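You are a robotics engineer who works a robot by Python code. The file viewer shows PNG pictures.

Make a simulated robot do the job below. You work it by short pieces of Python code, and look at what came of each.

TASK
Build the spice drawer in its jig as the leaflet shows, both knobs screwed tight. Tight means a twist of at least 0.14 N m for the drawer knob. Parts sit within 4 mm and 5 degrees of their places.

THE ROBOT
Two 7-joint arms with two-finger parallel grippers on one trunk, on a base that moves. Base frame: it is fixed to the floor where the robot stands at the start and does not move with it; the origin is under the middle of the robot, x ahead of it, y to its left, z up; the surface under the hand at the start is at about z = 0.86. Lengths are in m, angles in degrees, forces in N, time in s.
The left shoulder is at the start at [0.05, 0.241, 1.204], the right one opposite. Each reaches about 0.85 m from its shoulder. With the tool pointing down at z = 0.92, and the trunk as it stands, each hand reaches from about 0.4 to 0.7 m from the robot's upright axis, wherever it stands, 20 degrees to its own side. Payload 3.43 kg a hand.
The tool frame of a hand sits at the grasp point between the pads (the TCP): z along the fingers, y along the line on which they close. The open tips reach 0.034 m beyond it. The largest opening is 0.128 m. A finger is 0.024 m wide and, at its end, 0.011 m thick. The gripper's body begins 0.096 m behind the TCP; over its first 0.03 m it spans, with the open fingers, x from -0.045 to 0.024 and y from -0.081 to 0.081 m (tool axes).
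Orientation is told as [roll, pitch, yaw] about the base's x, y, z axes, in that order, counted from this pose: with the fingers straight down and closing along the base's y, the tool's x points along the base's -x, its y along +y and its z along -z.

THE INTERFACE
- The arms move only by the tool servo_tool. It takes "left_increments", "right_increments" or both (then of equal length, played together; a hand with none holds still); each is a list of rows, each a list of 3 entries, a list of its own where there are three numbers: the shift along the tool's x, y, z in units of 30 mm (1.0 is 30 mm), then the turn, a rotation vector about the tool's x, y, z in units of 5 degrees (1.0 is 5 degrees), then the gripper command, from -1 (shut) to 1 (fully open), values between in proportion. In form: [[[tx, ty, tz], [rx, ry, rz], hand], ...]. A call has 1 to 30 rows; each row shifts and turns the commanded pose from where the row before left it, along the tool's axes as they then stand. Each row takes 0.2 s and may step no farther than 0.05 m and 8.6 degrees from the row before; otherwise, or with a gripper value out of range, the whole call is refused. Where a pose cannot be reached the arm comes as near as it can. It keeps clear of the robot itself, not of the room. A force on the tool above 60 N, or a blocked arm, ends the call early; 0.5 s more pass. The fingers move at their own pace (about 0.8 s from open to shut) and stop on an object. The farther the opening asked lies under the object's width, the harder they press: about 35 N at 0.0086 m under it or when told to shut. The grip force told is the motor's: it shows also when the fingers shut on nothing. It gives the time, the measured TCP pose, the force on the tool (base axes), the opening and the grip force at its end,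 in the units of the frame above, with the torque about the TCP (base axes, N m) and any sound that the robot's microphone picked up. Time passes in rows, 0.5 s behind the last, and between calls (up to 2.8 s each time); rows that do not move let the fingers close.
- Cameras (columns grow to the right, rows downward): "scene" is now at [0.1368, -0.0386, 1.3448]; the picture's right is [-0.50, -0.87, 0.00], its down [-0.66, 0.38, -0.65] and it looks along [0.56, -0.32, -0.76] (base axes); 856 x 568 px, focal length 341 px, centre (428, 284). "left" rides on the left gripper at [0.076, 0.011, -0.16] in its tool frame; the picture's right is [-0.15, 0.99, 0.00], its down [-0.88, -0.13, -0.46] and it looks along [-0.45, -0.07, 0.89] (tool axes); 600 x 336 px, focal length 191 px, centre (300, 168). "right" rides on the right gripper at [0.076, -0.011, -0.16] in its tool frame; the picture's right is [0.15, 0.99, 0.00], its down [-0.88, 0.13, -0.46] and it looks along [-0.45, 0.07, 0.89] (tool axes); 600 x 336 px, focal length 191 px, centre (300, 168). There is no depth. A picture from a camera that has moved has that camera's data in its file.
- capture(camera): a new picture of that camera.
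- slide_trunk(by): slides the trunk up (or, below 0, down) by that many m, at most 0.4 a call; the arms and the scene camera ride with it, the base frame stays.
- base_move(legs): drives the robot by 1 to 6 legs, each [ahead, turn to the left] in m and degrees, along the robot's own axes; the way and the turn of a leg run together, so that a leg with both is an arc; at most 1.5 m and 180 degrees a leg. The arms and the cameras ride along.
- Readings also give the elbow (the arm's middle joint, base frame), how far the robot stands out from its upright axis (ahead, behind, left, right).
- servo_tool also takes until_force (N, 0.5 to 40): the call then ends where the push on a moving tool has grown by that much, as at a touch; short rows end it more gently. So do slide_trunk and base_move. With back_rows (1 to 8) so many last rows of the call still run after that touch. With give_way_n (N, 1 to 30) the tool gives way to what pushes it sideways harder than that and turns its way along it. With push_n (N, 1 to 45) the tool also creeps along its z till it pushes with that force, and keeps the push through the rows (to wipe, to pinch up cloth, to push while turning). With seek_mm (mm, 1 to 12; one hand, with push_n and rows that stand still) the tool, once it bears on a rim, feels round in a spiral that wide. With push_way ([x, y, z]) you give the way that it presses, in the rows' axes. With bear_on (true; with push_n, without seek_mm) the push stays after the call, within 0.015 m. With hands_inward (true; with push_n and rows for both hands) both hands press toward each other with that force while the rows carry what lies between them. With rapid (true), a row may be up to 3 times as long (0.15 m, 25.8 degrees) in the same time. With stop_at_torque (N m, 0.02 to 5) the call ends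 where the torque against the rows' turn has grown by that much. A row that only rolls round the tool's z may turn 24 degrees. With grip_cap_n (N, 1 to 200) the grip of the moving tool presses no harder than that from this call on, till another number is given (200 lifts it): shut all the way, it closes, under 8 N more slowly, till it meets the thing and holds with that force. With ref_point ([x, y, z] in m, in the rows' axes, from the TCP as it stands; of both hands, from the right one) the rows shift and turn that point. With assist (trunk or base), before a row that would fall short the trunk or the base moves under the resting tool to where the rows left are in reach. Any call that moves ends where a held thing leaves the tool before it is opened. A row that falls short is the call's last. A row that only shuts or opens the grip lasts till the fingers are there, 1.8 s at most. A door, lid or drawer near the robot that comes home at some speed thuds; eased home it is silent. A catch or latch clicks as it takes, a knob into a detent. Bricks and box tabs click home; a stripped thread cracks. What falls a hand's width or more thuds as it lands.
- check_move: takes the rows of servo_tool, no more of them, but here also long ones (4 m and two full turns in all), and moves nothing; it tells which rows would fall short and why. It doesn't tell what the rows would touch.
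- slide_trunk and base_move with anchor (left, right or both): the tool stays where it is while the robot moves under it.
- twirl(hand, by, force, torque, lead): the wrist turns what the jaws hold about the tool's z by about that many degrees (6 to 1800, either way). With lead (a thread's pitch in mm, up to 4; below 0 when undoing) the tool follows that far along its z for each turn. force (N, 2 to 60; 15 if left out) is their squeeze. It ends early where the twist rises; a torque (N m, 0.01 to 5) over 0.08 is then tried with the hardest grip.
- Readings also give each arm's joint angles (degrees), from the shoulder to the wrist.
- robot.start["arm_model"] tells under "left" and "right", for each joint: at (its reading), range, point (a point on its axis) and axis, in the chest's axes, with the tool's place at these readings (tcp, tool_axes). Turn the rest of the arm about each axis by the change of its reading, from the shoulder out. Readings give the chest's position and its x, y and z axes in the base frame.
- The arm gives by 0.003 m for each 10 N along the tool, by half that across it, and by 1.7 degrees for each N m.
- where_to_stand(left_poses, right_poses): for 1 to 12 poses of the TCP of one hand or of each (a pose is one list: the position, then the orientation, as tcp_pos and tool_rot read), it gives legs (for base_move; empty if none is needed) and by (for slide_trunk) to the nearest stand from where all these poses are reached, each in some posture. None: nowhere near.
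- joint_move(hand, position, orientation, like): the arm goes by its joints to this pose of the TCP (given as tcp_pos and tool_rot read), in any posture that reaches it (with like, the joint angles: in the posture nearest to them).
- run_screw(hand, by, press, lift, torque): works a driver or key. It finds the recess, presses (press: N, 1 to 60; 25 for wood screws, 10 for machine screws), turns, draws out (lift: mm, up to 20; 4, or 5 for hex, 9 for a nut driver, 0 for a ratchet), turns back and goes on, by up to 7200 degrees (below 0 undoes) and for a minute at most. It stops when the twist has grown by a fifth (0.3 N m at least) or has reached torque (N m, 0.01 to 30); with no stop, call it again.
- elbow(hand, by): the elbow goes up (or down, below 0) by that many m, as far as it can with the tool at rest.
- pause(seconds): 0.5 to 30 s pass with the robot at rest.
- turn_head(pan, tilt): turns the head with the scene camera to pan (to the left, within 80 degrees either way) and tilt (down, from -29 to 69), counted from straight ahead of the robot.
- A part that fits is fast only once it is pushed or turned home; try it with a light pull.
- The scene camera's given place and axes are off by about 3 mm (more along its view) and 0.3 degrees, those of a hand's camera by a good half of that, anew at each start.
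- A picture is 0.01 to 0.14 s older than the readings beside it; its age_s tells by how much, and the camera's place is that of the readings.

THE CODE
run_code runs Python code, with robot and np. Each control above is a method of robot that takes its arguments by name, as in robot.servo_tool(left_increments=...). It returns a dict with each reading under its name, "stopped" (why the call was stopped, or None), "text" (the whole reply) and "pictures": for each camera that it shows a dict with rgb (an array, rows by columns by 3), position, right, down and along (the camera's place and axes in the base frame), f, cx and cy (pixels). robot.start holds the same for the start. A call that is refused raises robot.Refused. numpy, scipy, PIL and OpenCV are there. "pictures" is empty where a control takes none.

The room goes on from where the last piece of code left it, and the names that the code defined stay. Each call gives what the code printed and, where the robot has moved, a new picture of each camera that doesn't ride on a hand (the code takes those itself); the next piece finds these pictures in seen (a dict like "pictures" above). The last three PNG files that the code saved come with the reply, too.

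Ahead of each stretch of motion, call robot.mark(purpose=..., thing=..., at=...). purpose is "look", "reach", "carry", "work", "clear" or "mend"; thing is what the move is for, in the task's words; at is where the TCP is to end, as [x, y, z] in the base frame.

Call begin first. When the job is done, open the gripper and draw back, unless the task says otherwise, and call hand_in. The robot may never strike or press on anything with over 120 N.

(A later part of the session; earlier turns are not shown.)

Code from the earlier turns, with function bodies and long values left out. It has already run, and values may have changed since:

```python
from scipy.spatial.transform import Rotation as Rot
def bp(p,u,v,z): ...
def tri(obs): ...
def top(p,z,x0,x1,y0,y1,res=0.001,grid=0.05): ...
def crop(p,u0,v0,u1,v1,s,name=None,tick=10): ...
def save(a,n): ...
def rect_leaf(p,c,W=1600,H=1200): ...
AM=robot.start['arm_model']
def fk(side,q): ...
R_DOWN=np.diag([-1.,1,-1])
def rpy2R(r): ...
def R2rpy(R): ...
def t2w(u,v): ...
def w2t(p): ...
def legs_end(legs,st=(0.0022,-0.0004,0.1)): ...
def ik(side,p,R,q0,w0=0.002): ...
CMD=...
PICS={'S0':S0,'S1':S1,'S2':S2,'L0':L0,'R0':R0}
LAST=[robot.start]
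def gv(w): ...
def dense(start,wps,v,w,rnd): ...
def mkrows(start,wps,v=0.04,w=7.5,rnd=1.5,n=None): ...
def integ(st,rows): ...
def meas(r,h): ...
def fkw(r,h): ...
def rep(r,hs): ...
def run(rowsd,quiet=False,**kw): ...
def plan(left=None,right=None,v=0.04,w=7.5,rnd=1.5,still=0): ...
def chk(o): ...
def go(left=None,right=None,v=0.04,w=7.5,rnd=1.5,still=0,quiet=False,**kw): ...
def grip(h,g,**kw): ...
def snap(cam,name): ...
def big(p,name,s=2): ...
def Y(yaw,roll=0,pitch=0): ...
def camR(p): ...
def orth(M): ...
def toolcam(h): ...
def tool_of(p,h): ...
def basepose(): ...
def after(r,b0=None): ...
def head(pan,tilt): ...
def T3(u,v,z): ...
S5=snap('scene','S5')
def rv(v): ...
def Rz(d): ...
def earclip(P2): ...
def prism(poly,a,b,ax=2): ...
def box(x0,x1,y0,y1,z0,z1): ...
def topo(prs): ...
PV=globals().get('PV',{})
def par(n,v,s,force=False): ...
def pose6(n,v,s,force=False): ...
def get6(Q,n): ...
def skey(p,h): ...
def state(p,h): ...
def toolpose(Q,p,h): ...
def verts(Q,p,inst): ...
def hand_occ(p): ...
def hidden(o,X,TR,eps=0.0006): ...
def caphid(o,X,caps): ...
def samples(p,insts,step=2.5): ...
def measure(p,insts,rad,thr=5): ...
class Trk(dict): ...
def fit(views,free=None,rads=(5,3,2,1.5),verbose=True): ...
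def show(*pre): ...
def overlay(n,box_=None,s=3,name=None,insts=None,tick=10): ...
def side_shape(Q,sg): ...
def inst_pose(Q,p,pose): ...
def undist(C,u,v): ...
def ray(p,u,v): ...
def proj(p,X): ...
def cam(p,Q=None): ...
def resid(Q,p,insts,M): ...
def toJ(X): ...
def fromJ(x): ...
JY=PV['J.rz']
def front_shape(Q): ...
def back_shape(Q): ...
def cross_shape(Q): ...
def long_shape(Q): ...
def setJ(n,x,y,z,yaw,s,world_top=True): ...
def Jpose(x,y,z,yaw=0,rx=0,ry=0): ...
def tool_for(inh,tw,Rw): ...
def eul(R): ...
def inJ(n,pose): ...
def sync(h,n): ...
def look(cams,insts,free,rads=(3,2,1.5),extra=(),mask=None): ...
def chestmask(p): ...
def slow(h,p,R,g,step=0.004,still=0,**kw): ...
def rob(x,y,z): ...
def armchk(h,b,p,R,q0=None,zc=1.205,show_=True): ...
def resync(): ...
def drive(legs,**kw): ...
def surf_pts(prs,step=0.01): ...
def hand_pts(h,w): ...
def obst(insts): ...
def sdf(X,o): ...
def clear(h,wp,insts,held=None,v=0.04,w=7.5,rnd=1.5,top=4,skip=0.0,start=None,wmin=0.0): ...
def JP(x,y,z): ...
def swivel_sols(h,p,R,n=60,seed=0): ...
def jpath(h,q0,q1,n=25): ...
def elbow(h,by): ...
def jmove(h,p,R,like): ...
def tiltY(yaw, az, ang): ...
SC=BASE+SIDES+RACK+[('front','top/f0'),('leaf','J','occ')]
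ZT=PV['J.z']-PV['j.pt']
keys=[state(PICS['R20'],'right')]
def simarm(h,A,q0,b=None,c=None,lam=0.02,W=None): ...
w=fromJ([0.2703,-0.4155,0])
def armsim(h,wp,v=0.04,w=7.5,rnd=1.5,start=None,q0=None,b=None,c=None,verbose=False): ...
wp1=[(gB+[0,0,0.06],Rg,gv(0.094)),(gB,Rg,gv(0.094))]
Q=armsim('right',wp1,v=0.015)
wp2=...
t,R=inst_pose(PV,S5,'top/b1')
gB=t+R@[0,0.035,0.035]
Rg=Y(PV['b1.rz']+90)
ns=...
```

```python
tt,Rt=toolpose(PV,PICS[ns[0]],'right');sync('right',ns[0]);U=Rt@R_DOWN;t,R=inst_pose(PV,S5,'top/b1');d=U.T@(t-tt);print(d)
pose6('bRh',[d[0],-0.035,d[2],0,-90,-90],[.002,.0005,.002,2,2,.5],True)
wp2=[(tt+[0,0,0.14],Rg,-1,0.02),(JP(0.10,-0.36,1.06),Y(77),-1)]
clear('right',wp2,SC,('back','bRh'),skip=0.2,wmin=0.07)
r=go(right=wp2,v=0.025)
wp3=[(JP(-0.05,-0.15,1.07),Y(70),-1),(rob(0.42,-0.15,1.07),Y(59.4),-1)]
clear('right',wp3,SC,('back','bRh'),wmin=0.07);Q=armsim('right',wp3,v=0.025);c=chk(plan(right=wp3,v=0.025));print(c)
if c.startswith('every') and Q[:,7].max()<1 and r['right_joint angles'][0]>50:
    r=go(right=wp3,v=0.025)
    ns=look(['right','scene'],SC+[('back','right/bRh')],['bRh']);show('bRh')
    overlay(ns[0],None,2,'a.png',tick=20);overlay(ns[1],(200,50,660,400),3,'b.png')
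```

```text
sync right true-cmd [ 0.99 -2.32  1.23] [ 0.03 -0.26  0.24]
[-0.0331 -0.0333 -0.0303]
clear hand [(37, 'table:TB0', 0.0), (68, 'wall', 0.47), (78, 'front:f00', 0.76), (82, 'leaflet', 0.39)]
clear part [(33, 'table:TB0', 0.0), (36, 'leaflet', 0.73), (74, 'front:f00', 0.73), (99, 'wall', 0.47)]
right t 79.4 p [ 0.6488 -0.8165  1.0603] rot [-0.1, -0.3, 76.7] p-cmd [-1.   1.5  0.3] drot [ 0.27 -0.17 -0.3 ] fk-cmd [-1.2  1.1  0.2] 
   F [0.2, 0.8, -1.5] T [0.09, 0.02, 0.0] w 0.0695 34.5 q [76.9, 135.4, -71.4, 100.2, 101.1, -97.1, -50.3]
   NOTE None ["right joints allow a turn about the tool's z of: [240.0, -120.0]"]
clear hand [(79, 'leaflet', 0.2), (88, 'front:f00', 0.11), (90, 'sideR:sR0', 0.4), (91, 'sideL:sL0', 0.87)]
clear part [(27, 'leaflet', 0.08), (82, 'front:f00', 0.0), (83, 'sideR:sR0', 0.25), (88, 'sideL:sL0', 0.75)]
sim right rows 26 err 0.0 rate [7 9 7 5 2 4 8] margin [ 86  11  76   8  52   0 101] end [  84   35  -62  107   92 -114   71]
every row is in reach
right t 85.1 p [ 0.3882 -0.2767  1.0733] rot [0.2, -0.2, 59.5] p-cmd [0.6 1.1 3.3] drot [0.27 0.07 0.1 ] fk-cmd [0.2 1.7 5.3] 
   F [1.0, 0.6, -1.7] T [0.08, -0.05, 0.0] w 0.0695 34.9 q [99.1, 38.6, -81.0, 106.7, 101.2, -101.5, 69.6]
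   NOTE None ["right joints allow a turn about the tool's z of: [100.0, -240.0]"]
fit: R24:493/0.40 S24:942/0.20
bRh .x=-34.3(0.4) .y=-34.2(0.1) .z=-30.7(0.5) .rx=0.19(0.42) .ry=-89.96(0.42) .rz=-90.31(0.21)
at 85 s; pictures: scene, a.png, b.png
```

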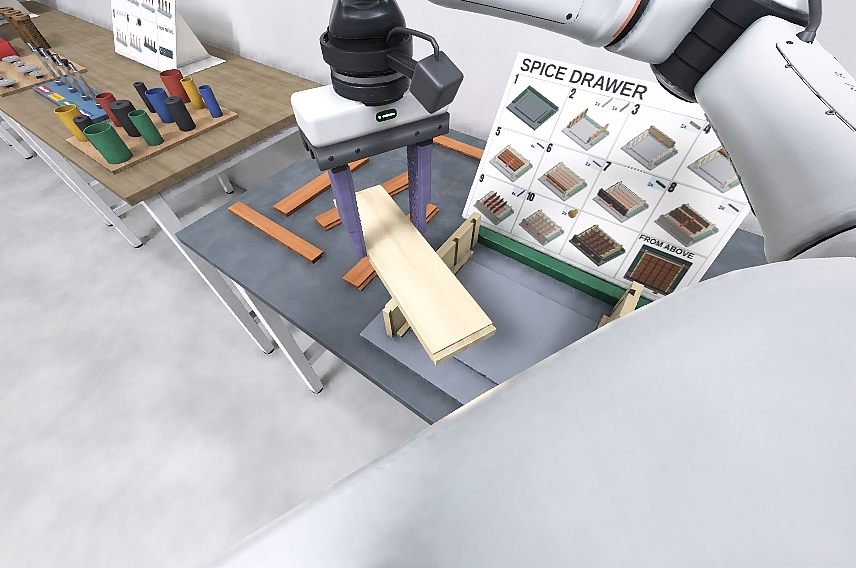

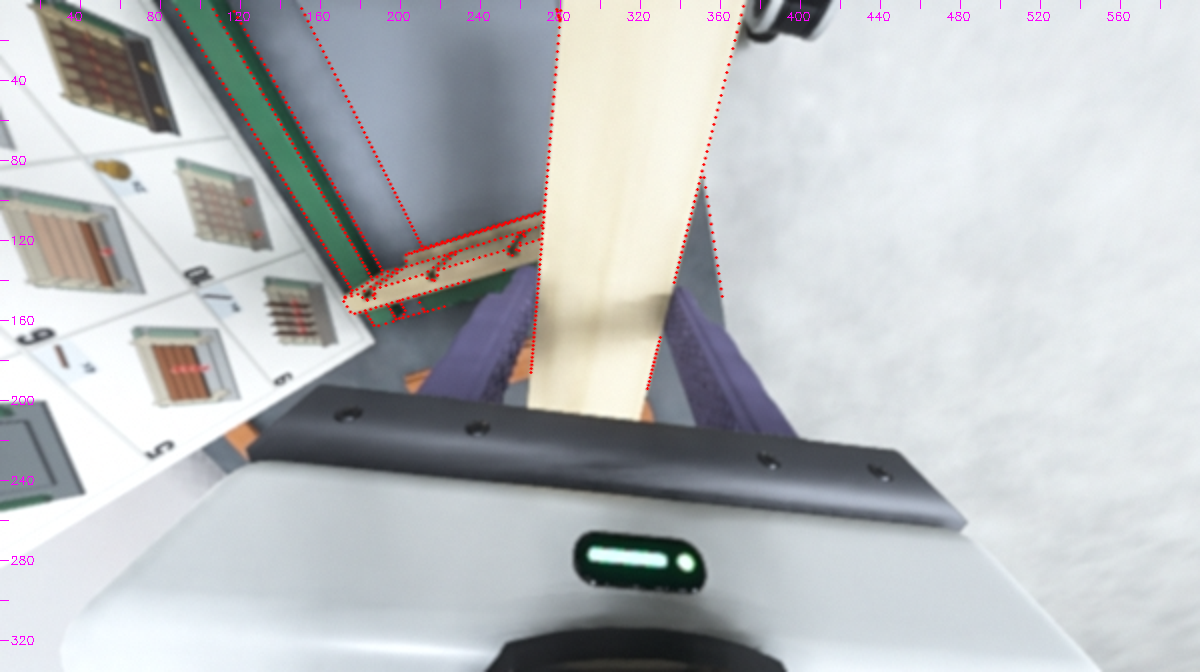

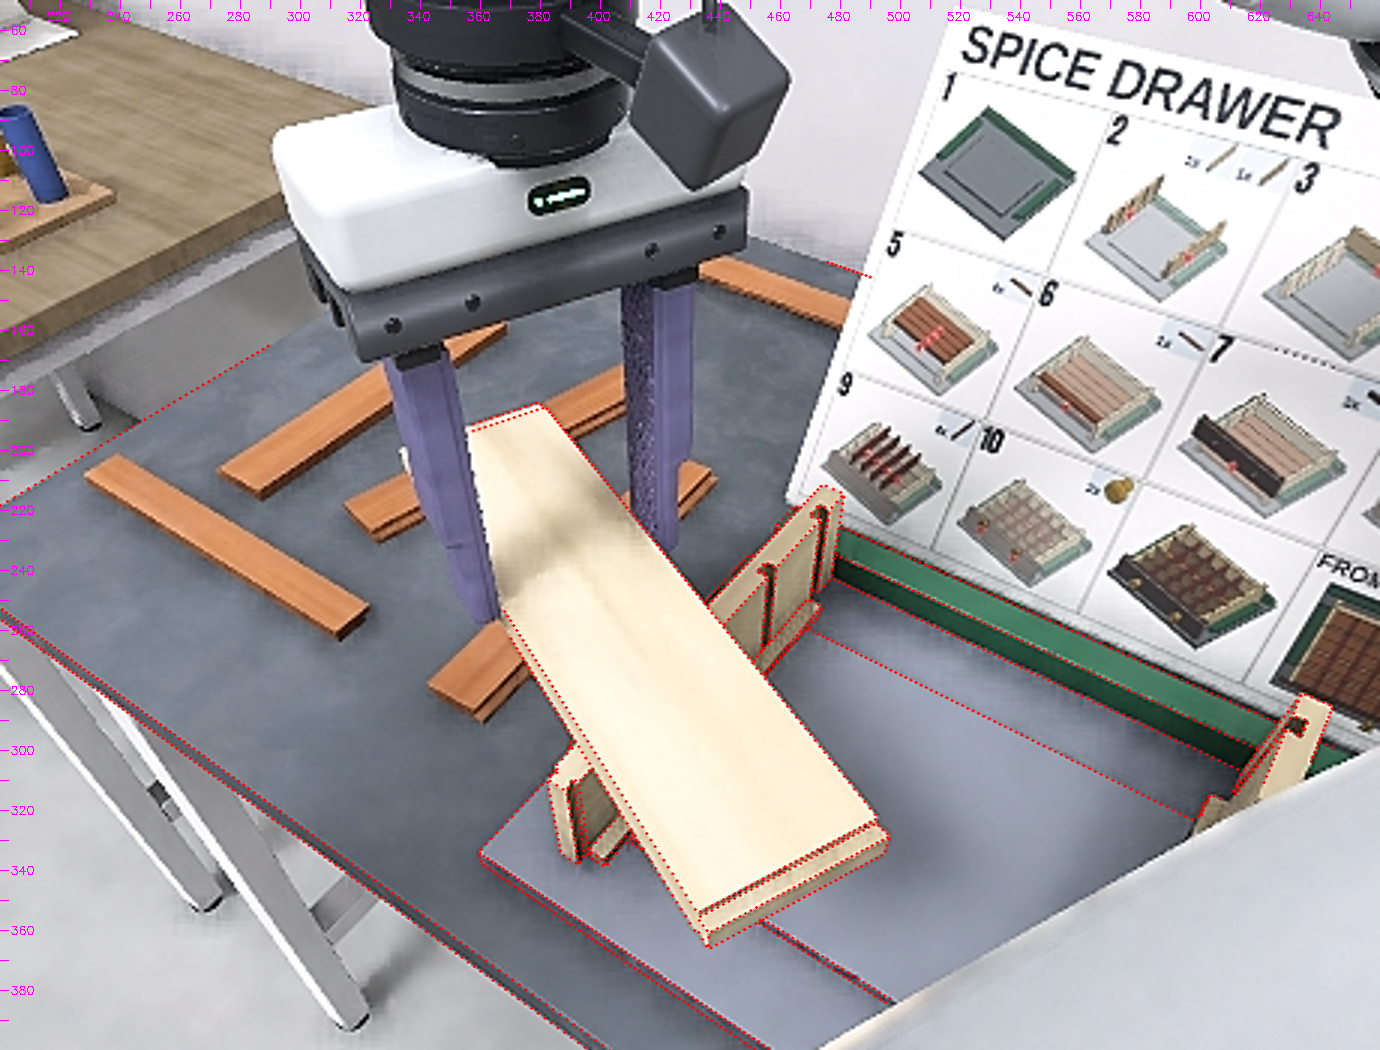

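```python
robot.mark(purpose='mend',thing='back panel',at=T3(0.22,-0.77,1.07).tolist())
r=drive([[0,24],[0.19,0],[0,-89.3]])
head(0,50)
ns=look(['scene','left'],SC+[('back','right/bRh')],['bRh'],extra=['R24','S24']);sync('right',ns[0]);sync('left',ns[0])
hd=basepose()[2]
def RB(yaw=0,roll=0,pitch=0): return Rz(basepose()[2])@rpy2R([roll,pitch,yaw])
RhR=RB(0,45);RhL=RB(0,-45)
cB=rob(0.40,0.0,1.05)
t,R=get6(PV,'bRh');cin=(t+R@[0,0,0.035])@R_DOWN
pR=cB-RhR@cin
pL=cB+RhL@np.array([0.024,0,-0.033])
print(pR,pL)
wR=[(pR,RhR,-1)];wL=[(pL-RhL[:,2]*0.085,RhL,gv(0.04))]
clear('right',wR,SC,('back','bRh'),wmin=0.07);clear('left',wL,SC)
Q=armsim('right',wR);Q=armsim('left',wL+[(pL,RhL,gv(0.04))])
print(chk(plan(left=wL+[(pL,RhL,gv(0.04))],right=wR+[(pR,RhR,-1)])))
big(PICS[ns[1]],'a.png')
```

```text
base [ 0.0625 -0.3761 -5.5   ] T [-0.2047 -0.6209] 0.5 stands [0.465, 0.28, 0.578, 0.48] chest [0.0645, -0.374, 1.2019]
left t 91.8 p [ 0.424  -0.1363  1.1284] rot [0.2, 0.1, -126.0] p-cmd [ 1.  -1.3 -0.7] drot [0. 0. 0.] fk-cmd [-1.   1.3  0.7] 
   F [-0.1, -0.5, -0.4] T [-0.03, 0.01, 0.02] w 0.0594 0.0 q [113.6, 65.4, -82.4, 122.8, 114.7, -108.1, -58.0]
right t 91.8 p [ 0.4668 -0.5661  1.0726] rot [-0.1, -0.2, -6.2] p-cmd [-1.  -1.8 -0.8] drot [0. 0. 0.] fk-cmd [1.  1.8 0.8] 
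   F [-0.6, 0.2, -2.4] T [0.0, -0.09, 0.0] w 0.0695 34.7 q [99.1, 38.3, -81.1, 106.8, 101.0, -101.7, 70.4]
fit: S25:2828/0.22 L25:300/0.18 R24:494/0.40 S24:942/0.20
sync right true-cmd [-0.62 -2.24 -0.68] [ 0.1  -0.01 -0.01]
sync left true-cmd [ 0.21 -1.11  0.56] [-0.02 -0.02  0.04]
[ 0.4926 -0.4398  1.0711] [ 0.439  -0.3889  1.0733]
clear hand [(83, 'sideR:sR0', 0.39), (133, 'jig:J1', 0.97), (134, 'jig:J4', 0.37), (137, 'cross:t10', 0.0)]
clear part [(84, 'sideR:sR0', 0.32), (123, 'leaflet', 0.97), (124, 'jig:J2', 0.92), (134, 'jig:J4', 0.26)]
clear hand [(140, 'sideL:sL0', 0.77), (188, 'jig:J3', 0.66), (203, 'sideL:sL1', 0.8), (204, 'jig:J1', 0.85)]
sim right rows 8 err 0.0 rate [4 1 2 0 1 7 2] margin [ 71  62  66  35  57  13 101] end [ 79  44 -69 109 107 -65  61]
sim left rows 20 err 0.0 rate [2 5 3 2 5 6 8] margin [ 57  73  45  22  30   7 110] end [ 107   50 -102  122  120  -44   62]
every row is in reach
at 93 s; pictures: scene, a.png
```

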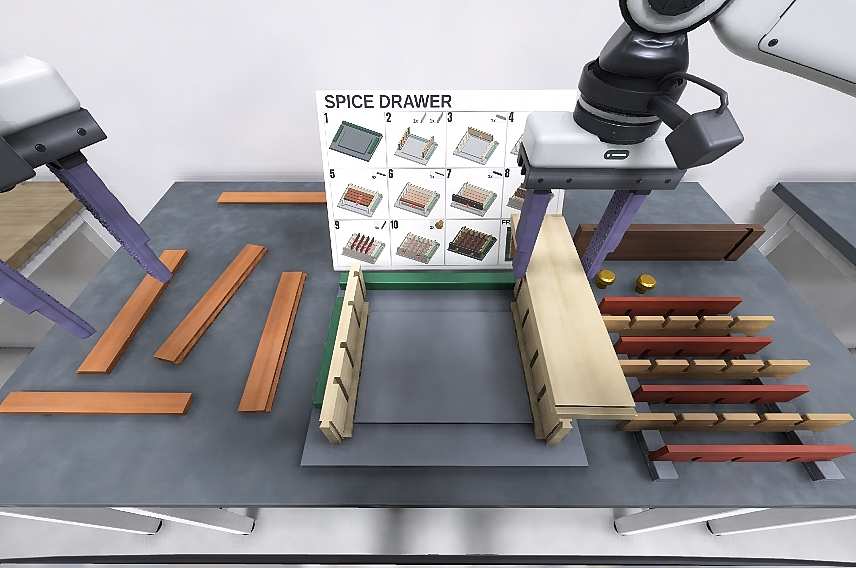

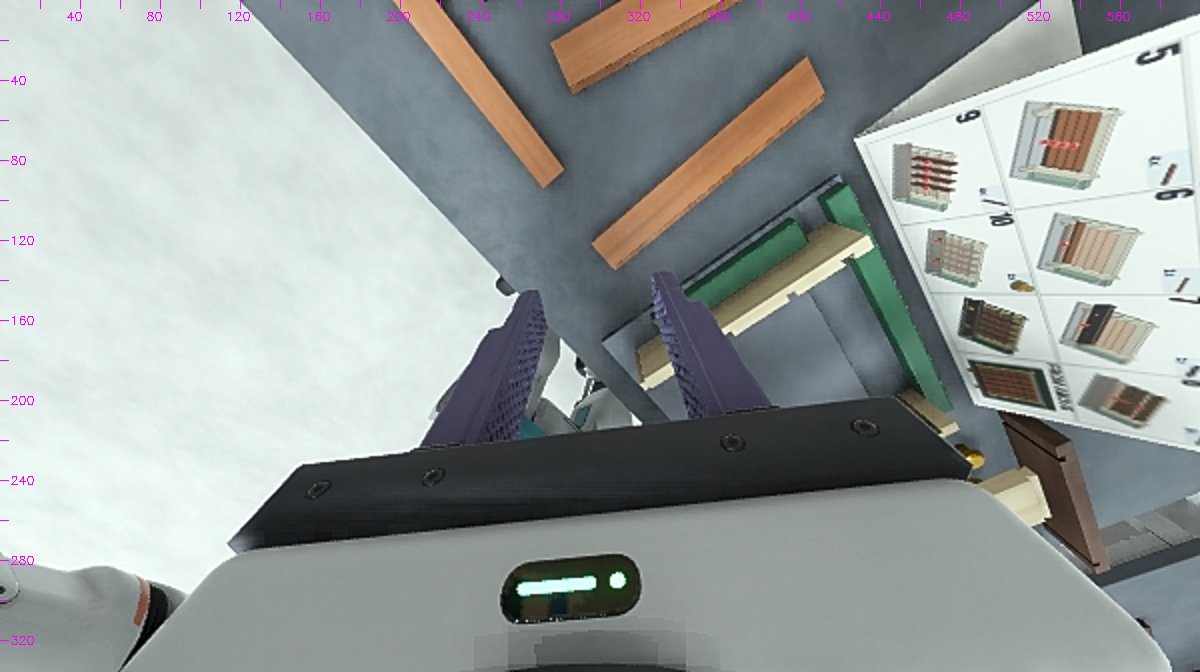

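```python
robot.mark(purpose='mend',thing='back panel',at=pL.tolist())
r=go(left=[(pL-RhL[:,2]*0.06,RhL,gv(0.04))],right=wR)
ns=look(['scene','left','right'],SC+[('back','right/bRh')],['bRh'],extra=['R24','S24']);sync('right',ns[0]);sync('left',ns[0]);show('bRh')
t,R=inst_pose(PV,PICS[ns[0]],'right/bRh');tl,Rl=CMD['left'][:2]
print('centre in left tool',Rl.T@(t+R@[0,0,0.035]-tl),'\n',Rl.T@R)
overlay(ns[1],None,2,'a.png',tick=20);overlay(ns[0],(250,80,620,400),3,'b.png')
```

```text
left t 97.8 p [ 0.4433 -0.3465  1.1145] rot [-45.1, -0.2, -5.5] p-cmd [ 0.2  0.2 -1.3] drot [-0.12 -0.19 -0.  ] fk-cmd [ 0.9  2.9 -0.1] 
   F [-0.8, 0.3, -0.6] T [-0.01, -0.03, 0.0] w 0.0401 0.0 q [108.2, 58.1, -95.3, 121.7, 126.2, -53.7, 56.9]
right t 97.8 p [ 0.4921 -0.4395  1.0722] rot [44.8, -0.1, -5.4] p-cmd [-0.5  0.3  1.1] drot [-0.21 -0.08  0.1 ] fk-cmd [0.8 3.4 1.6] 
   F [0.8, 0.5, -2.5] T [-0.06, -0.06, 0.0] w 0.0695 34.9 q [78.2, 42.7, -68.5, 108.5, 106.4, -65.2, 61.2]
   NOTE None ["left joints allow a turn about the tool's z of: [240.0, -140.0]", "right joints allow a turn about the tool's z of: [150.0, -230.0]"]
fit: S26:2818/0.25 L26:708/0.22 R26:429/0.32 R24:495/0.36 S24:941/0.20
sync right true-cmd [-0.31  3.17  0.91] [-0.06 -0.06  0.14]
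sync left true-cmd [ 0.22 -0.71  0.16] [-0.24 -0.08 -0.16]
bRh .x=-34.7(0.1) .y=-34.1(0.1) .z=-30.6(0.2) .rx=-0.08(0.15) .ry=-89.72(0.17) .rz=-90.21(0.08)
centre in left tool [-0.0229  0.0023  0.0898] 
 [[-0.005  -1.     -0.0013]
 [-1.      0.005  -0.008 ]
 [ 0.008   0.0013 -1.    ]]
at 98 s; pictures: scene, a.png, b.png
```

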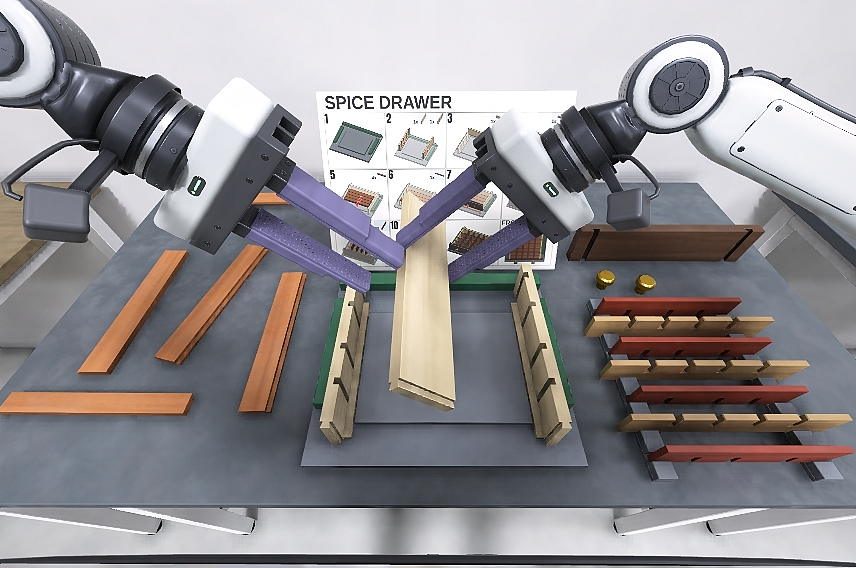

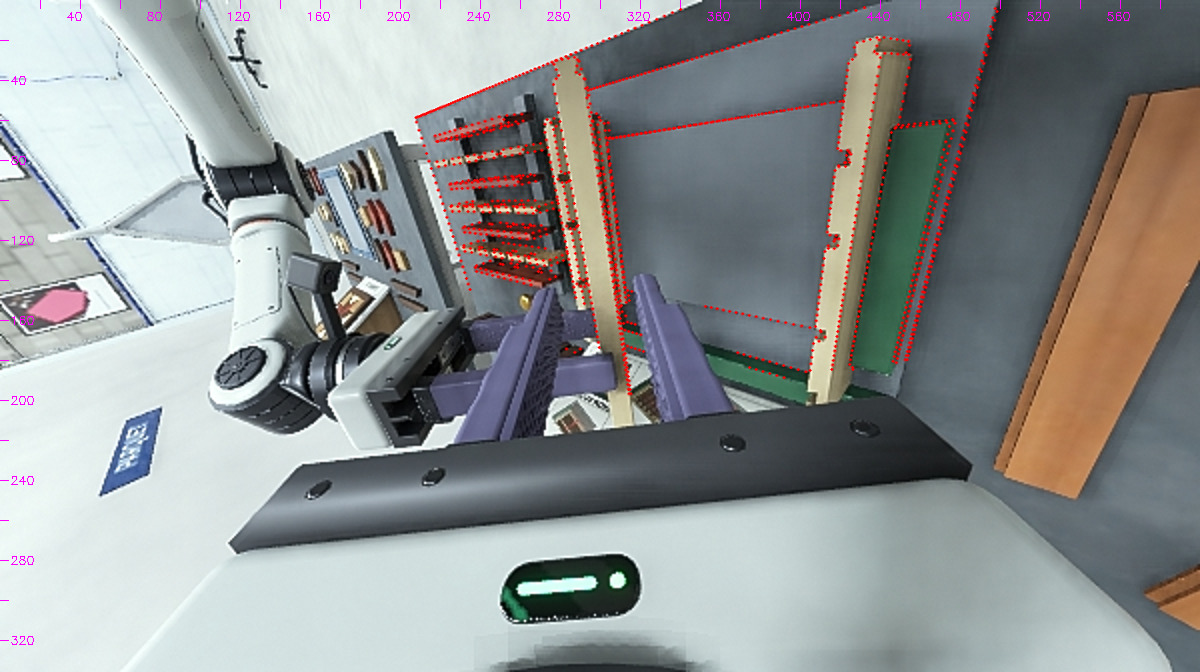

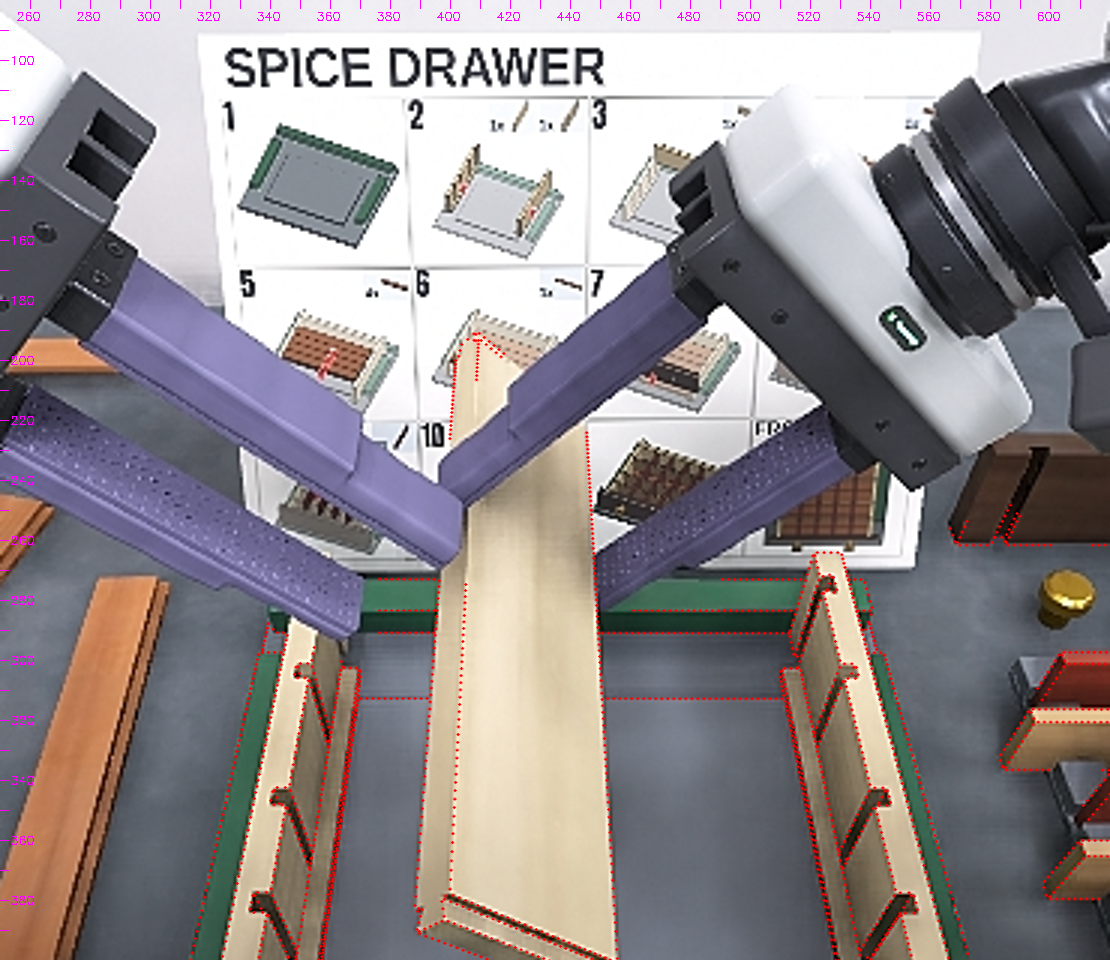

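```python
Rl2=R@np.array([[0,-1,0],[-1,0,0],[0,0,-1.]]).T
pL=t+R@[0,0,0.035]+Rl2@np.array([0.024,0,-0.033])
r=go(left=[(pL,Rl2,gv(0.034))],v=0.015)
r=grip('left',-1)
if abs(r['left_grip_width']-0.0147)<0.002:
    r=grip('right',gv(0.095))
    pose6('bLh',[0.024,0,-0.068,0,0,-90],[.003,.0003,.003,1,.15,.15],True)
    pR,RR=CMD['right'][:2]
    parkR=rob(0.36,-0.33,1.11)
    pt,Rt=tool_for('bLh',*Jpose(-0.0228,0,0.0697+0.006,180))
    wR=[(pR-RR[:,2]*0.07,RR,gv(0.095),0.025),(parkR,RB(60),gv(0.06))]
    wL=[(pL+[0,0.002,0.002],Rl2,-1,0.001),(pt+[-0.05,0.02,0.06],RB(-45,-15),-1),(pt+[0,0,0.025],Rt,-1),(pt,Rt,-1,0.012)]
    clear('right',wR,SC);clear('left',wL,SC,('back','bLh'),wmin=.015);armsim('right',wR);armsim('left',wL)
    print(chk(plan(left=wL,right=wR)))
    ns=look(['scene','left'],SC+[('back','left/bLh')],['bLh']);show('bLh')
    overlay(ns[1],(200,0,400,220),4,'a.png')
```

```text
left t 99.7 p [ 0.439  -0.3863  1.0739] rot [-44.3, 0.1, -5.4] p-cmd [ 0.6 -0.3 -0.7] drot [ 0.46 -0.1   0.11] fk-cmd [-0.9  2.6 -0.8] 
   F [0.0, 0.5, -0.2] T [0.02, 0.03, -0.02] w 0.0345 0.0 q [107.1, 50.6, -101.0, 122.6, 119.0, -45.0, 63.0]
   NOTE None ["left joints allow a turn about the tool's z of: [240.0, -140.0]"]
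left t 100.3 p [ 0.4391 -0.3861  1.0738] rot [-44.5, 0.1, -5.3] p-cmd [ 0.7 -0.1 -0.8] drot [ 0.26 -0.08  0.21] fk-cmd [-0.5  2.8 -1. ] 
   F [0.2, 1.0, 0.4] T [-0.08, 0.04, 0.05] w 0.0142 35.0 q [107.0, 50.7, -101.0, 122.6, 119.0, -44.9, 62.9]
   NOTE None ["left joints allow a turn about the tool's z of: [240.0, -140.0]"]
right t 101.1 p [ 0.4923 -0.4397  1.0726] rot [45.1, -0.1, -5.4] p-cmd [-0.  -3.   0.6] drot [ 0.15 -0.05 -0.04] fk-cmd [-0.7  0.1  0. ] 
   F [0.6, -0.2, -0.1] T [0.05, -0.02, -0.01] w 0.0952 0.0 q [78.4, 42.7, -68.3, 108.4, 106.8, -65.4, 61.1]
   NOTE None ["right joints allow a turn about the tool's z of: [150.0, -230.0]"]
clear hand [(114, 'sideR:sR0', 0.39), (125, 'jig:J1', 0.0), (131, 'jig:J0', 0.0), (139, 'jig:J2', 0.0)]
clear hand [(89, 'jig:J2', 0.99), (103, 'sideL:sL0', 0.99), (104, 'jig:J1', 0.99), (110, 'jig:J0', 0.99)]
clear part [(6, 'sideL:sL0', 0.99), (6, 'sideR:sR0', 0.99), (56, 'jig:J3', 0.99), (56, 'jig:J4', 0.99)]
sim right rows 14 err 0.0 rate [3 4 4 3 3 6 8] margin [ 77  66  79  27  47   0 110] end [  93   70  -64  117  105 -115  -10]
sim left rows 20 err 0.0 rate [1 5 1 6 2 7 7] margin [ 61  30  46  22  38  26 110] end [ 104    7 -101   72  106  -86  -27]
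every row is in reach
fit: S27:2773/0.25 L27:816/0.29
bLh .x=24.0(0.1) .y=-0.2(0.1) .z=-66.8(0.2) .rx=-0.01(0.08) .ry=0.03(0.10) .rz=-90.02(0.07)
at 101 s; pictures: scene, a.png
```

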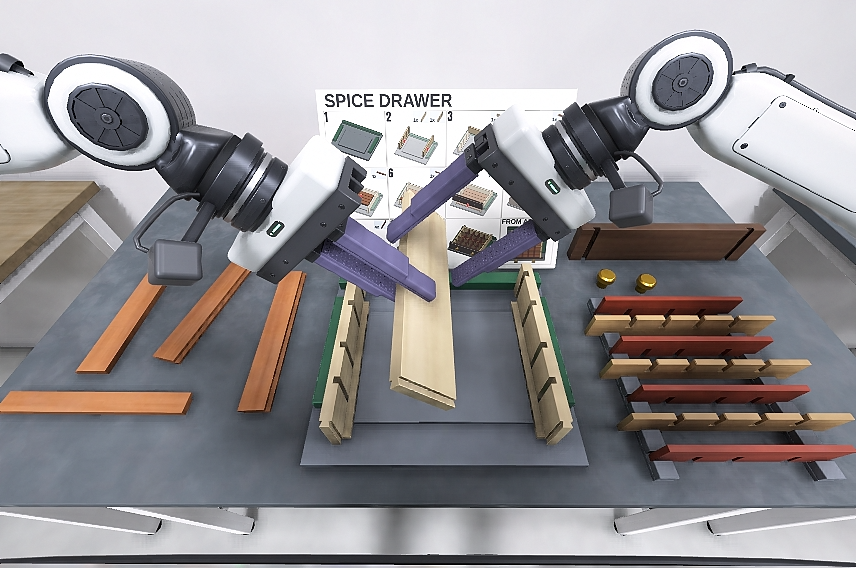

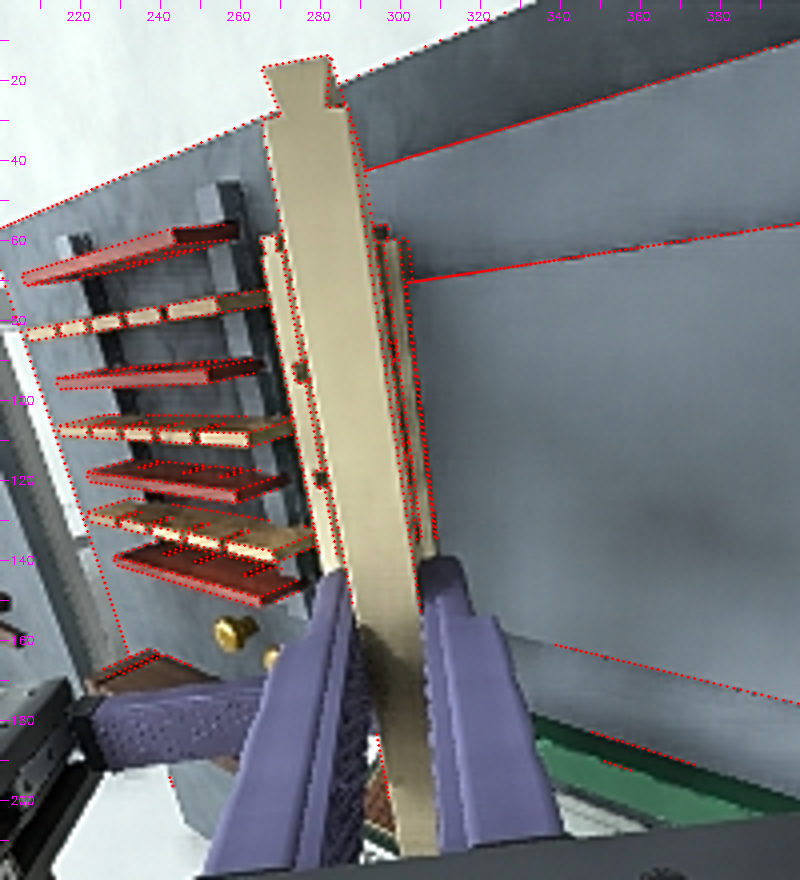

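```python
sync('left',ns[0]);sync('right',ns[0])
pL,Rl2=CMD['left'][:2];pR,RR=CMD['right'][:2]
pt,Rt=tool_for('bLh',*Jpose(-0.0228,0,0.0697+0.004,180))
wR=[(pR-RR[:,2]*0.07,RR,gv(0.095),0.025),(parkR,RB(60),gv(0.06))]
wL=[(pL+[0,0.002,0.002],Rl2,-1,0.001),(pt+[-0.05,0.02,0.06],RB(-45,-15),-1),(pt+[0,0,0.025],Rt,-1),(pt,Rt,-1,0.01)]
robot.mark(purpose='carry',thing='back panel',at=(pt-[0,0,0.0737]).tolist())
r=go(left=wL,right=wR)
def report(n,items):
    for nm,pose,pts_ in items:
        t,R=inst_pose(PV,PICS[n],pose);print('  ',nm,inJ(n,pose)[1],[np.round(toJ(t+R@np.array(x))*1e3,2).tolist() for x in pts_])
ns=look(['scene','left','right'],SC+[('back','left/bLh')],['bLh','sL.','sR.','b.w'],extra=['S27','L27','S25']);sync('left',ns[0]);show('bLh','b.w')
def rep_back(n): report(n,[('back L,R tenon','left/bLh',[[0,-0.1335,0],[0,0.1335,0]]),('sideL groove','J/sL',[[-PV['s.d0'],-0.004,0.07]]),('sideR groove','J/sR',[[-PV['s.d0'],0.004,0.07]])])
rep_back(ns[0])
overlay(ns[1],(220,0,380,160),7,'a.png');overlay(ns[0],(325,205,555,335),6,'b.png');overlay(ns[2],None,2,'c.png',tick=20)
```

```text
sync left true-cmd [-0.06 -1.36 -0.91] [0.54 0.04 0.07]
sync right true-cmd [-0.02 -3.02  0.57] [ 0.15 -0.05 -0.04]
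left t 105.9 p [ 0.5662 -0.4209  1.016 ] rot [0.0, -0.2, -95.7] p-cmd [-0.5  2.6  0.2] drot [-0.19 -0.01  0.09] fk-cmd [-1.1  4.5  0.6] 
   F [0.4, 0.0, -2.2] T [0.04, -0.02, -0.03] w 0.0142 35.0 q [103.8, 7.9, -101.1, 73.1, 105.8, -85.2, -26.5]
right t 105.9 p [ 0.3897 -0.7373  1.111 ] rot [-0.1, 0.4, 54.3] p-cmd [0.5 1.8 1. ] drot [-0.38  0.15 -0.2 ] fk-cmd [2.4 2.5 0.4] 
   F [0.6, -0.6, -0.3] T [0.02, -0.01, -0.01] w 0.0653 0.0 q [96.1, 69.7, -67.9, 116.6, 105.2, -113.9, -9.8]
   NOTE None ["left joints allow a turn about the tool's z of: [140.0, -220.0]", "right joints allow a turn about the tool's z of: [180.0, -160.0]"]
fit: S28:3135/0.25 L28:573/0.27 R28:1100/0.43 S27:2766/0.24 L27:817/0.30 S25:2821/0.22
sync left true-cmd [-0.47  2.58  0.5 ] [-0.11  0.02  0.15]
bLh .x=23.7(0.1) .y=-0.0(0.1) .z=-67.0(0.1) .rx=-0.09(0.06) .ry=0.13(0.08) .rz=-89.94(0.05)
b.w =129.6(0.1)
   back L,R tenon [   0.03    0.09 -179.77] [[-23.84, 136.22, 73.95], [-22.78, -130.78, 74.09]]
   sideL groove [ 0.    0.   -0.03] [[-22.93, 134.09, 70.0]]
   sideR groove [ 0.    0.   -0.09] [[-22.95, -133.92, 70.0]]
at 106 s; pictures: scene, a.png, b.png, c.png
```

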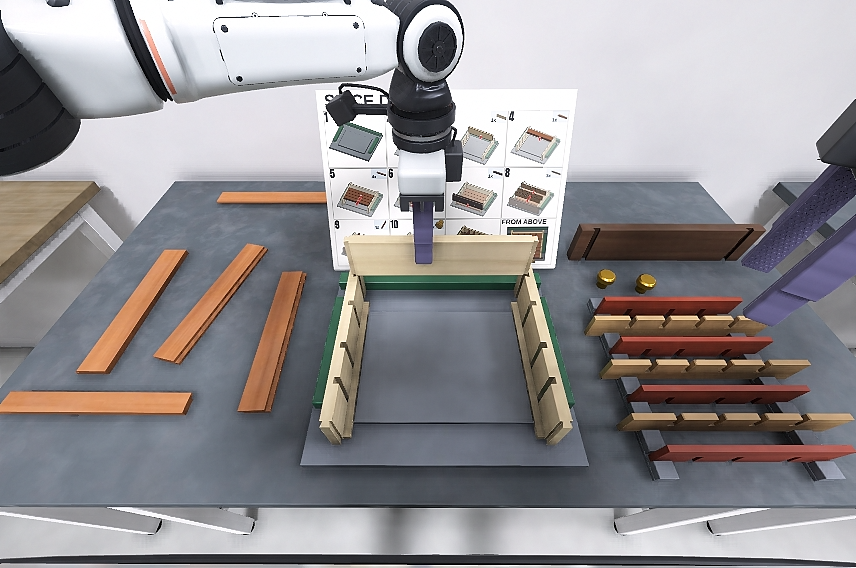

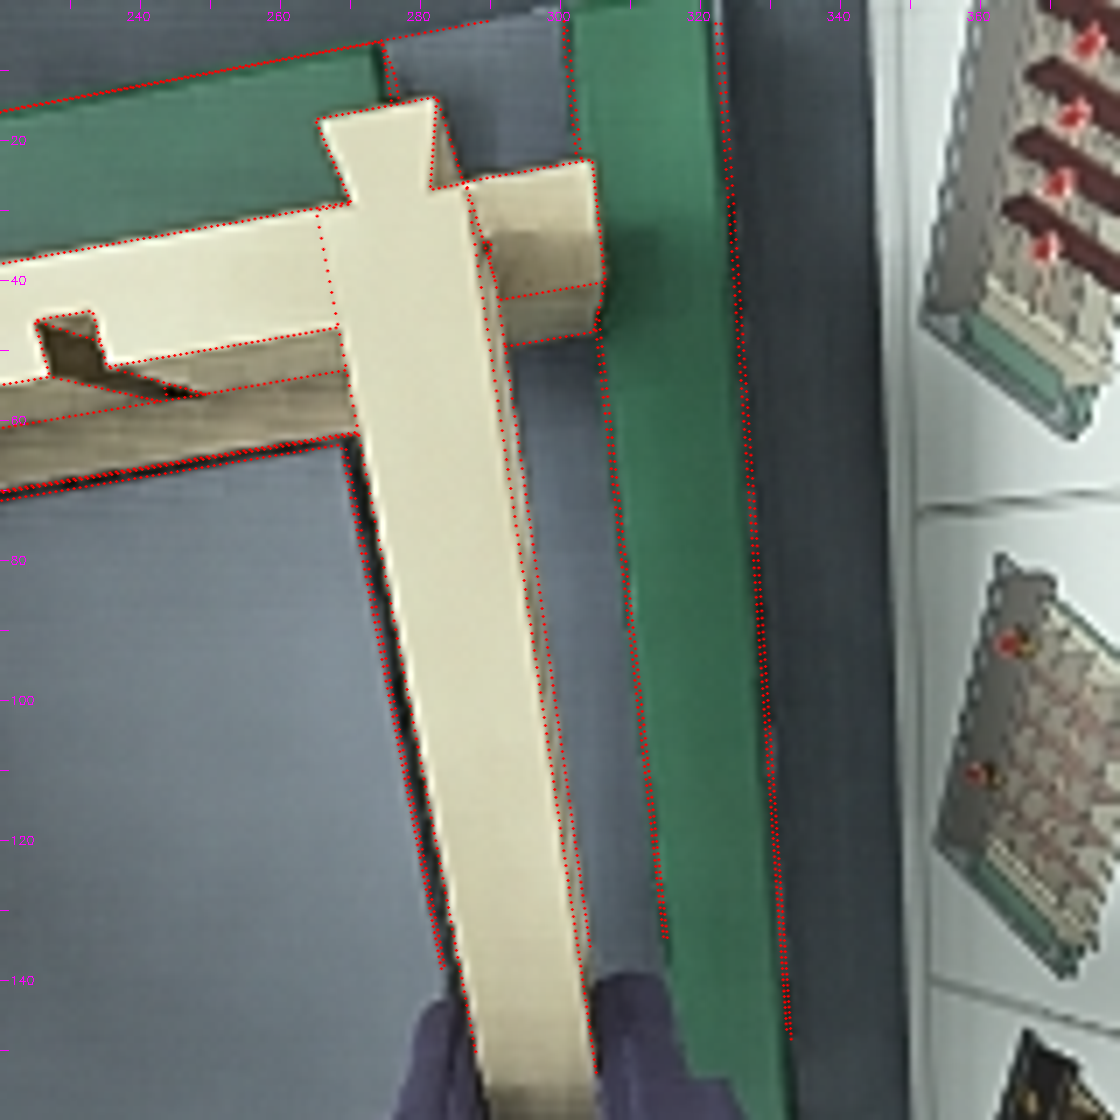

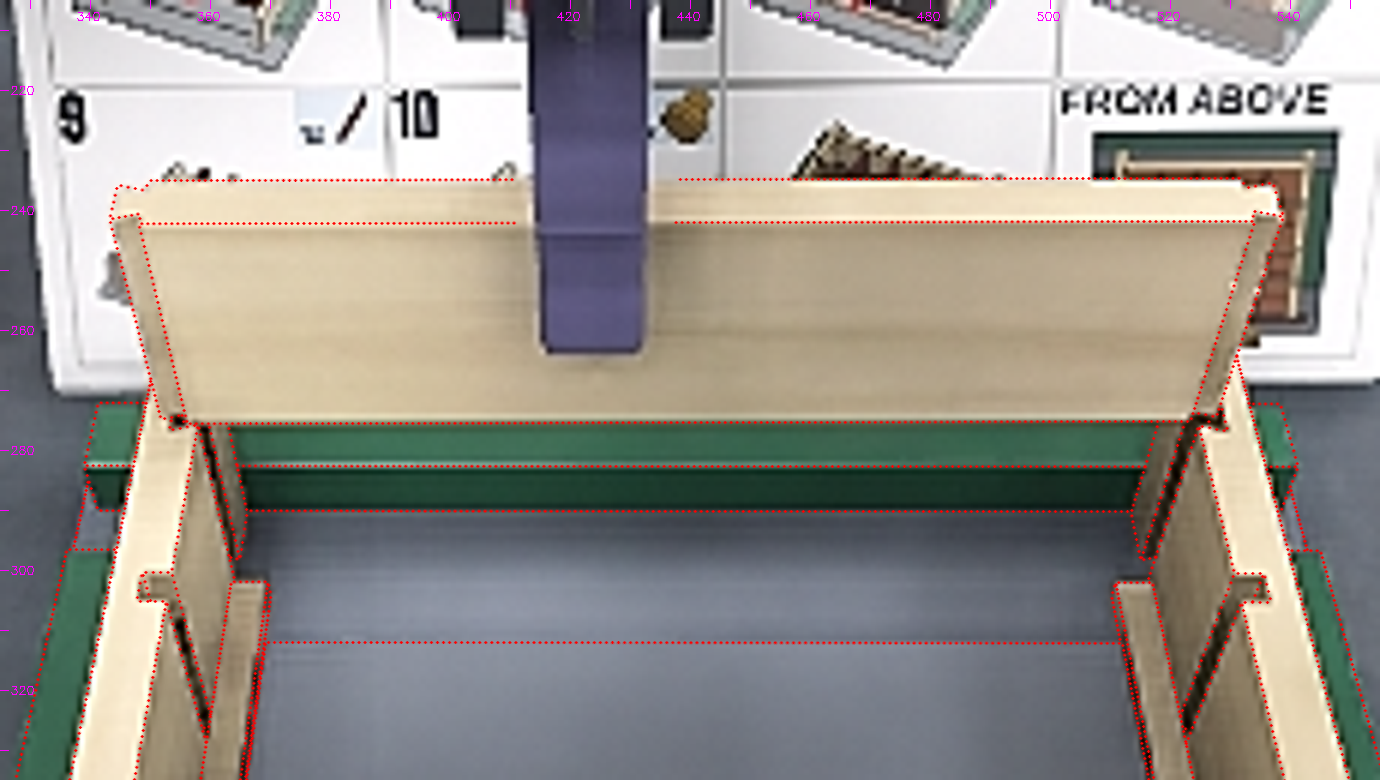

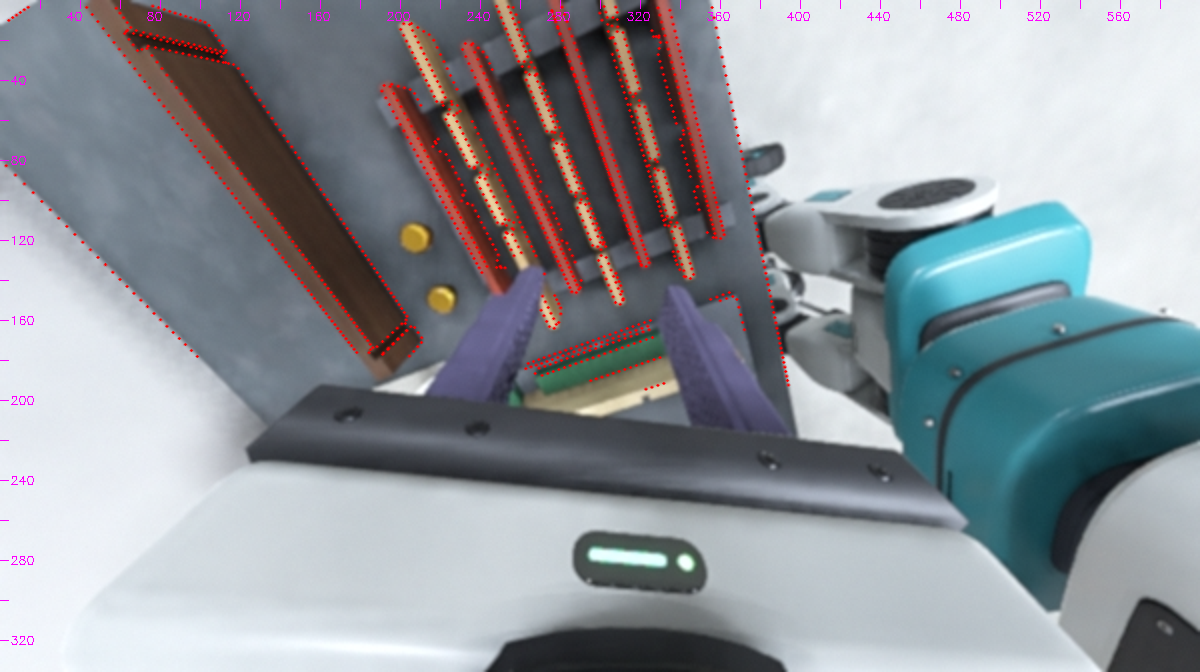

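```python
def sidept(nm,x,y=0,z=0):
    t,R=get6(PV,nm);return t+R@np.array([x,y,z])
def cross_target(xl,z,flip=0):
    a=sidept('sL',xl);b=sidept('sR',xl);c=(a+b)/2;d=a-b
    return Jpose(c[0],c[1],z,flip-np.degrees(np.arctan2(d[0],d[1])))
def err_to(n,pose,tgt,pts_):
    t,R=inst_pose(PV,PICS[n],pose);Rj=get6(PV,'J')[1]
    e=np.array([Rj.T@((t+R@np.array(x))-(tgt[0]+tgt[1]@np.array(x))) for x in pts_])*1e3
    print('err mm',np.round(e,2).tolist(),'rot',np.round(np.degrees(Rot.from_matrix(Rj.T@R@tgt[1].T@Rj).as_rotvec()),2));return e
tg=cross_target(-PV['s.d0'],0.0697+0.0015,180)
p1,R1=tool_for('bLh',*tg)
r=slow('left',p1,R1,-1,step=0.0015,still=1)
ns=look(['scene','left'],SC+[('back','left/bLh')],['bLh','sL.','sR.'],extra=['S27','L27','S25','S28','L28'],rads=(2,1.5));sync('left',ns[0])
rep_back(ns[0]);e=err_to(ns[0],'left/bLh',cross_target(-PV['s.d0'],0.0697,180),[[0,-0.1335,0],[0,0.1335,0]])
```

```text
left t 106.8 p [ 0.5648 -0.4246  1.0133] rot [0.0, 0.0, -96.2] p-cmd [-1.7 -0.9 -0.2] drot [ 0.07 -0.14 -0.33] fk-cmd [-1.   2.2 -0.5] 
   F [0.2, 0.1, -1.1] T [0.02, 0.0, -0.01] w 0.0142 35.0 q [103.4, 7.3, -101.2, 72.5, 105.6, -85.2, -27.0]
   NOTE None ["left joints allow a turn about the tool's z of: [140.0, -220.0]"]
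fit: S29:3143/0.24 L29:549/0.21 S27:2765/0.24 L27:819/0.31 S25:2823/0.22 S28:3136/0.25 L28:576/0.26
sync left true-cmd [-0.37 -0.52  0.31] [ 0.09 -0.08 -0.24]
   back L,R tenon [ -0.13   0.14 179.77] [[-22.64, 133.17, 71.65], [-23.69, -133.83, 71.06]]
   sideL groove [ 0.    0.   -0.03] [[-22.98, 134.09, 70.0]]
   sideR groove [ 0.    0.   -0.09] [[-22.98, -133.89, 70.0]]
err mm [[0.34, -0.43, 1.95], [-0.71, -0.43, 1.36]] rot [ 0.13 -0.14 -0.23]
at 107 s; pictures: scene
```

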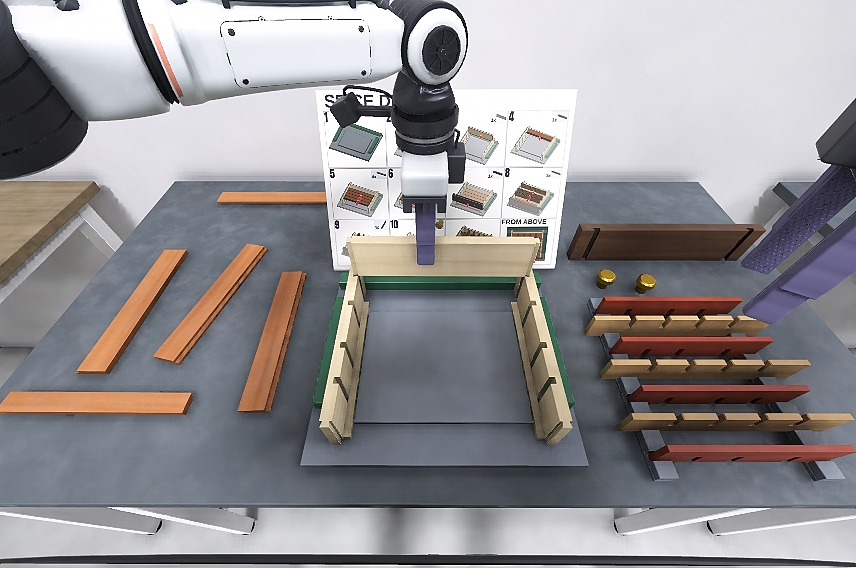

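```python
def blend(h,p,R,k=0.7):
    p0,R0=CMD[h][:2];return np.r_[p0[:2]+k*(p[:2]-p0[:2]),p[2]],Rot.from_rotvec(k*Rot.from_matrix(R@R0.T).as_rotvec()).as_matrix()@R0
p1,R1=blend('left',*tool_for('bLh',*cross_target(-PV['s.d0'],0.0697+0.001,180)),0.7)
rows=mkrows(CMD['left'],[(p1,R1,-1,0.0005),(p1-[0,0,0.007],R1,-1)],v=0.0015,rnd=0)
r=run({'left':rows},until_force=3)
ns=look(['scene','left'],SC+[('back','left/bLh')],['sL.','sR.'],rads=(2,1.5));sync('left',ns[0])
rep_back(ns[0]);e=err_to(ns[0],'left/bLh',cross_target(-PV['s.d0'],0.0697,180),[[0,-0.1335,0],[0,0.1335,0]])
```

```text
left t 108.6 p [ 0.5664 -0.4235  1.0041] rot [-0.1, -0.4, -96.0] p-cmd [ 0.   0.3 -2. ] drot [-0.32 -0.03 -0.05] fk-cmd [-0.4  2.2 -0.9] 
   F [-0.7, 0.5, -1.9] T [0.07, -0.01, 0.03] w 0.0142 35.2 q [102.5, 7.6, -101.3, 72.8, 105.0, -84.3, -26.8]
   NOTE None ["left joints allow a turn about the tool's z of: [140.0, -220.0]"]
fit: S30:3111/0.23 L30:568/0.20
sync left true-cmd [-0.04 -0.14 -0.82] [-0.29  0.01 -0.03]
   back L,R tenon [  0.25   0.06 179.9 ] [[-22.83, 132.99, 62.4], [-23.28, -134.01, 63.58]]
   sideL groove [ 0.    0.   -0.04] [[-23.1, 134.06, 70.0]]
   sideR groove [ 0.    0.   -0.07] [[-22.99, -133.83, 70.0]]
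err mm [[0.26, -0.63, -7.3], [-0.28, -0.62, -6.12]] rot [-0.25 -0.06 -0.12]
at 109 s; pictures: scene
```

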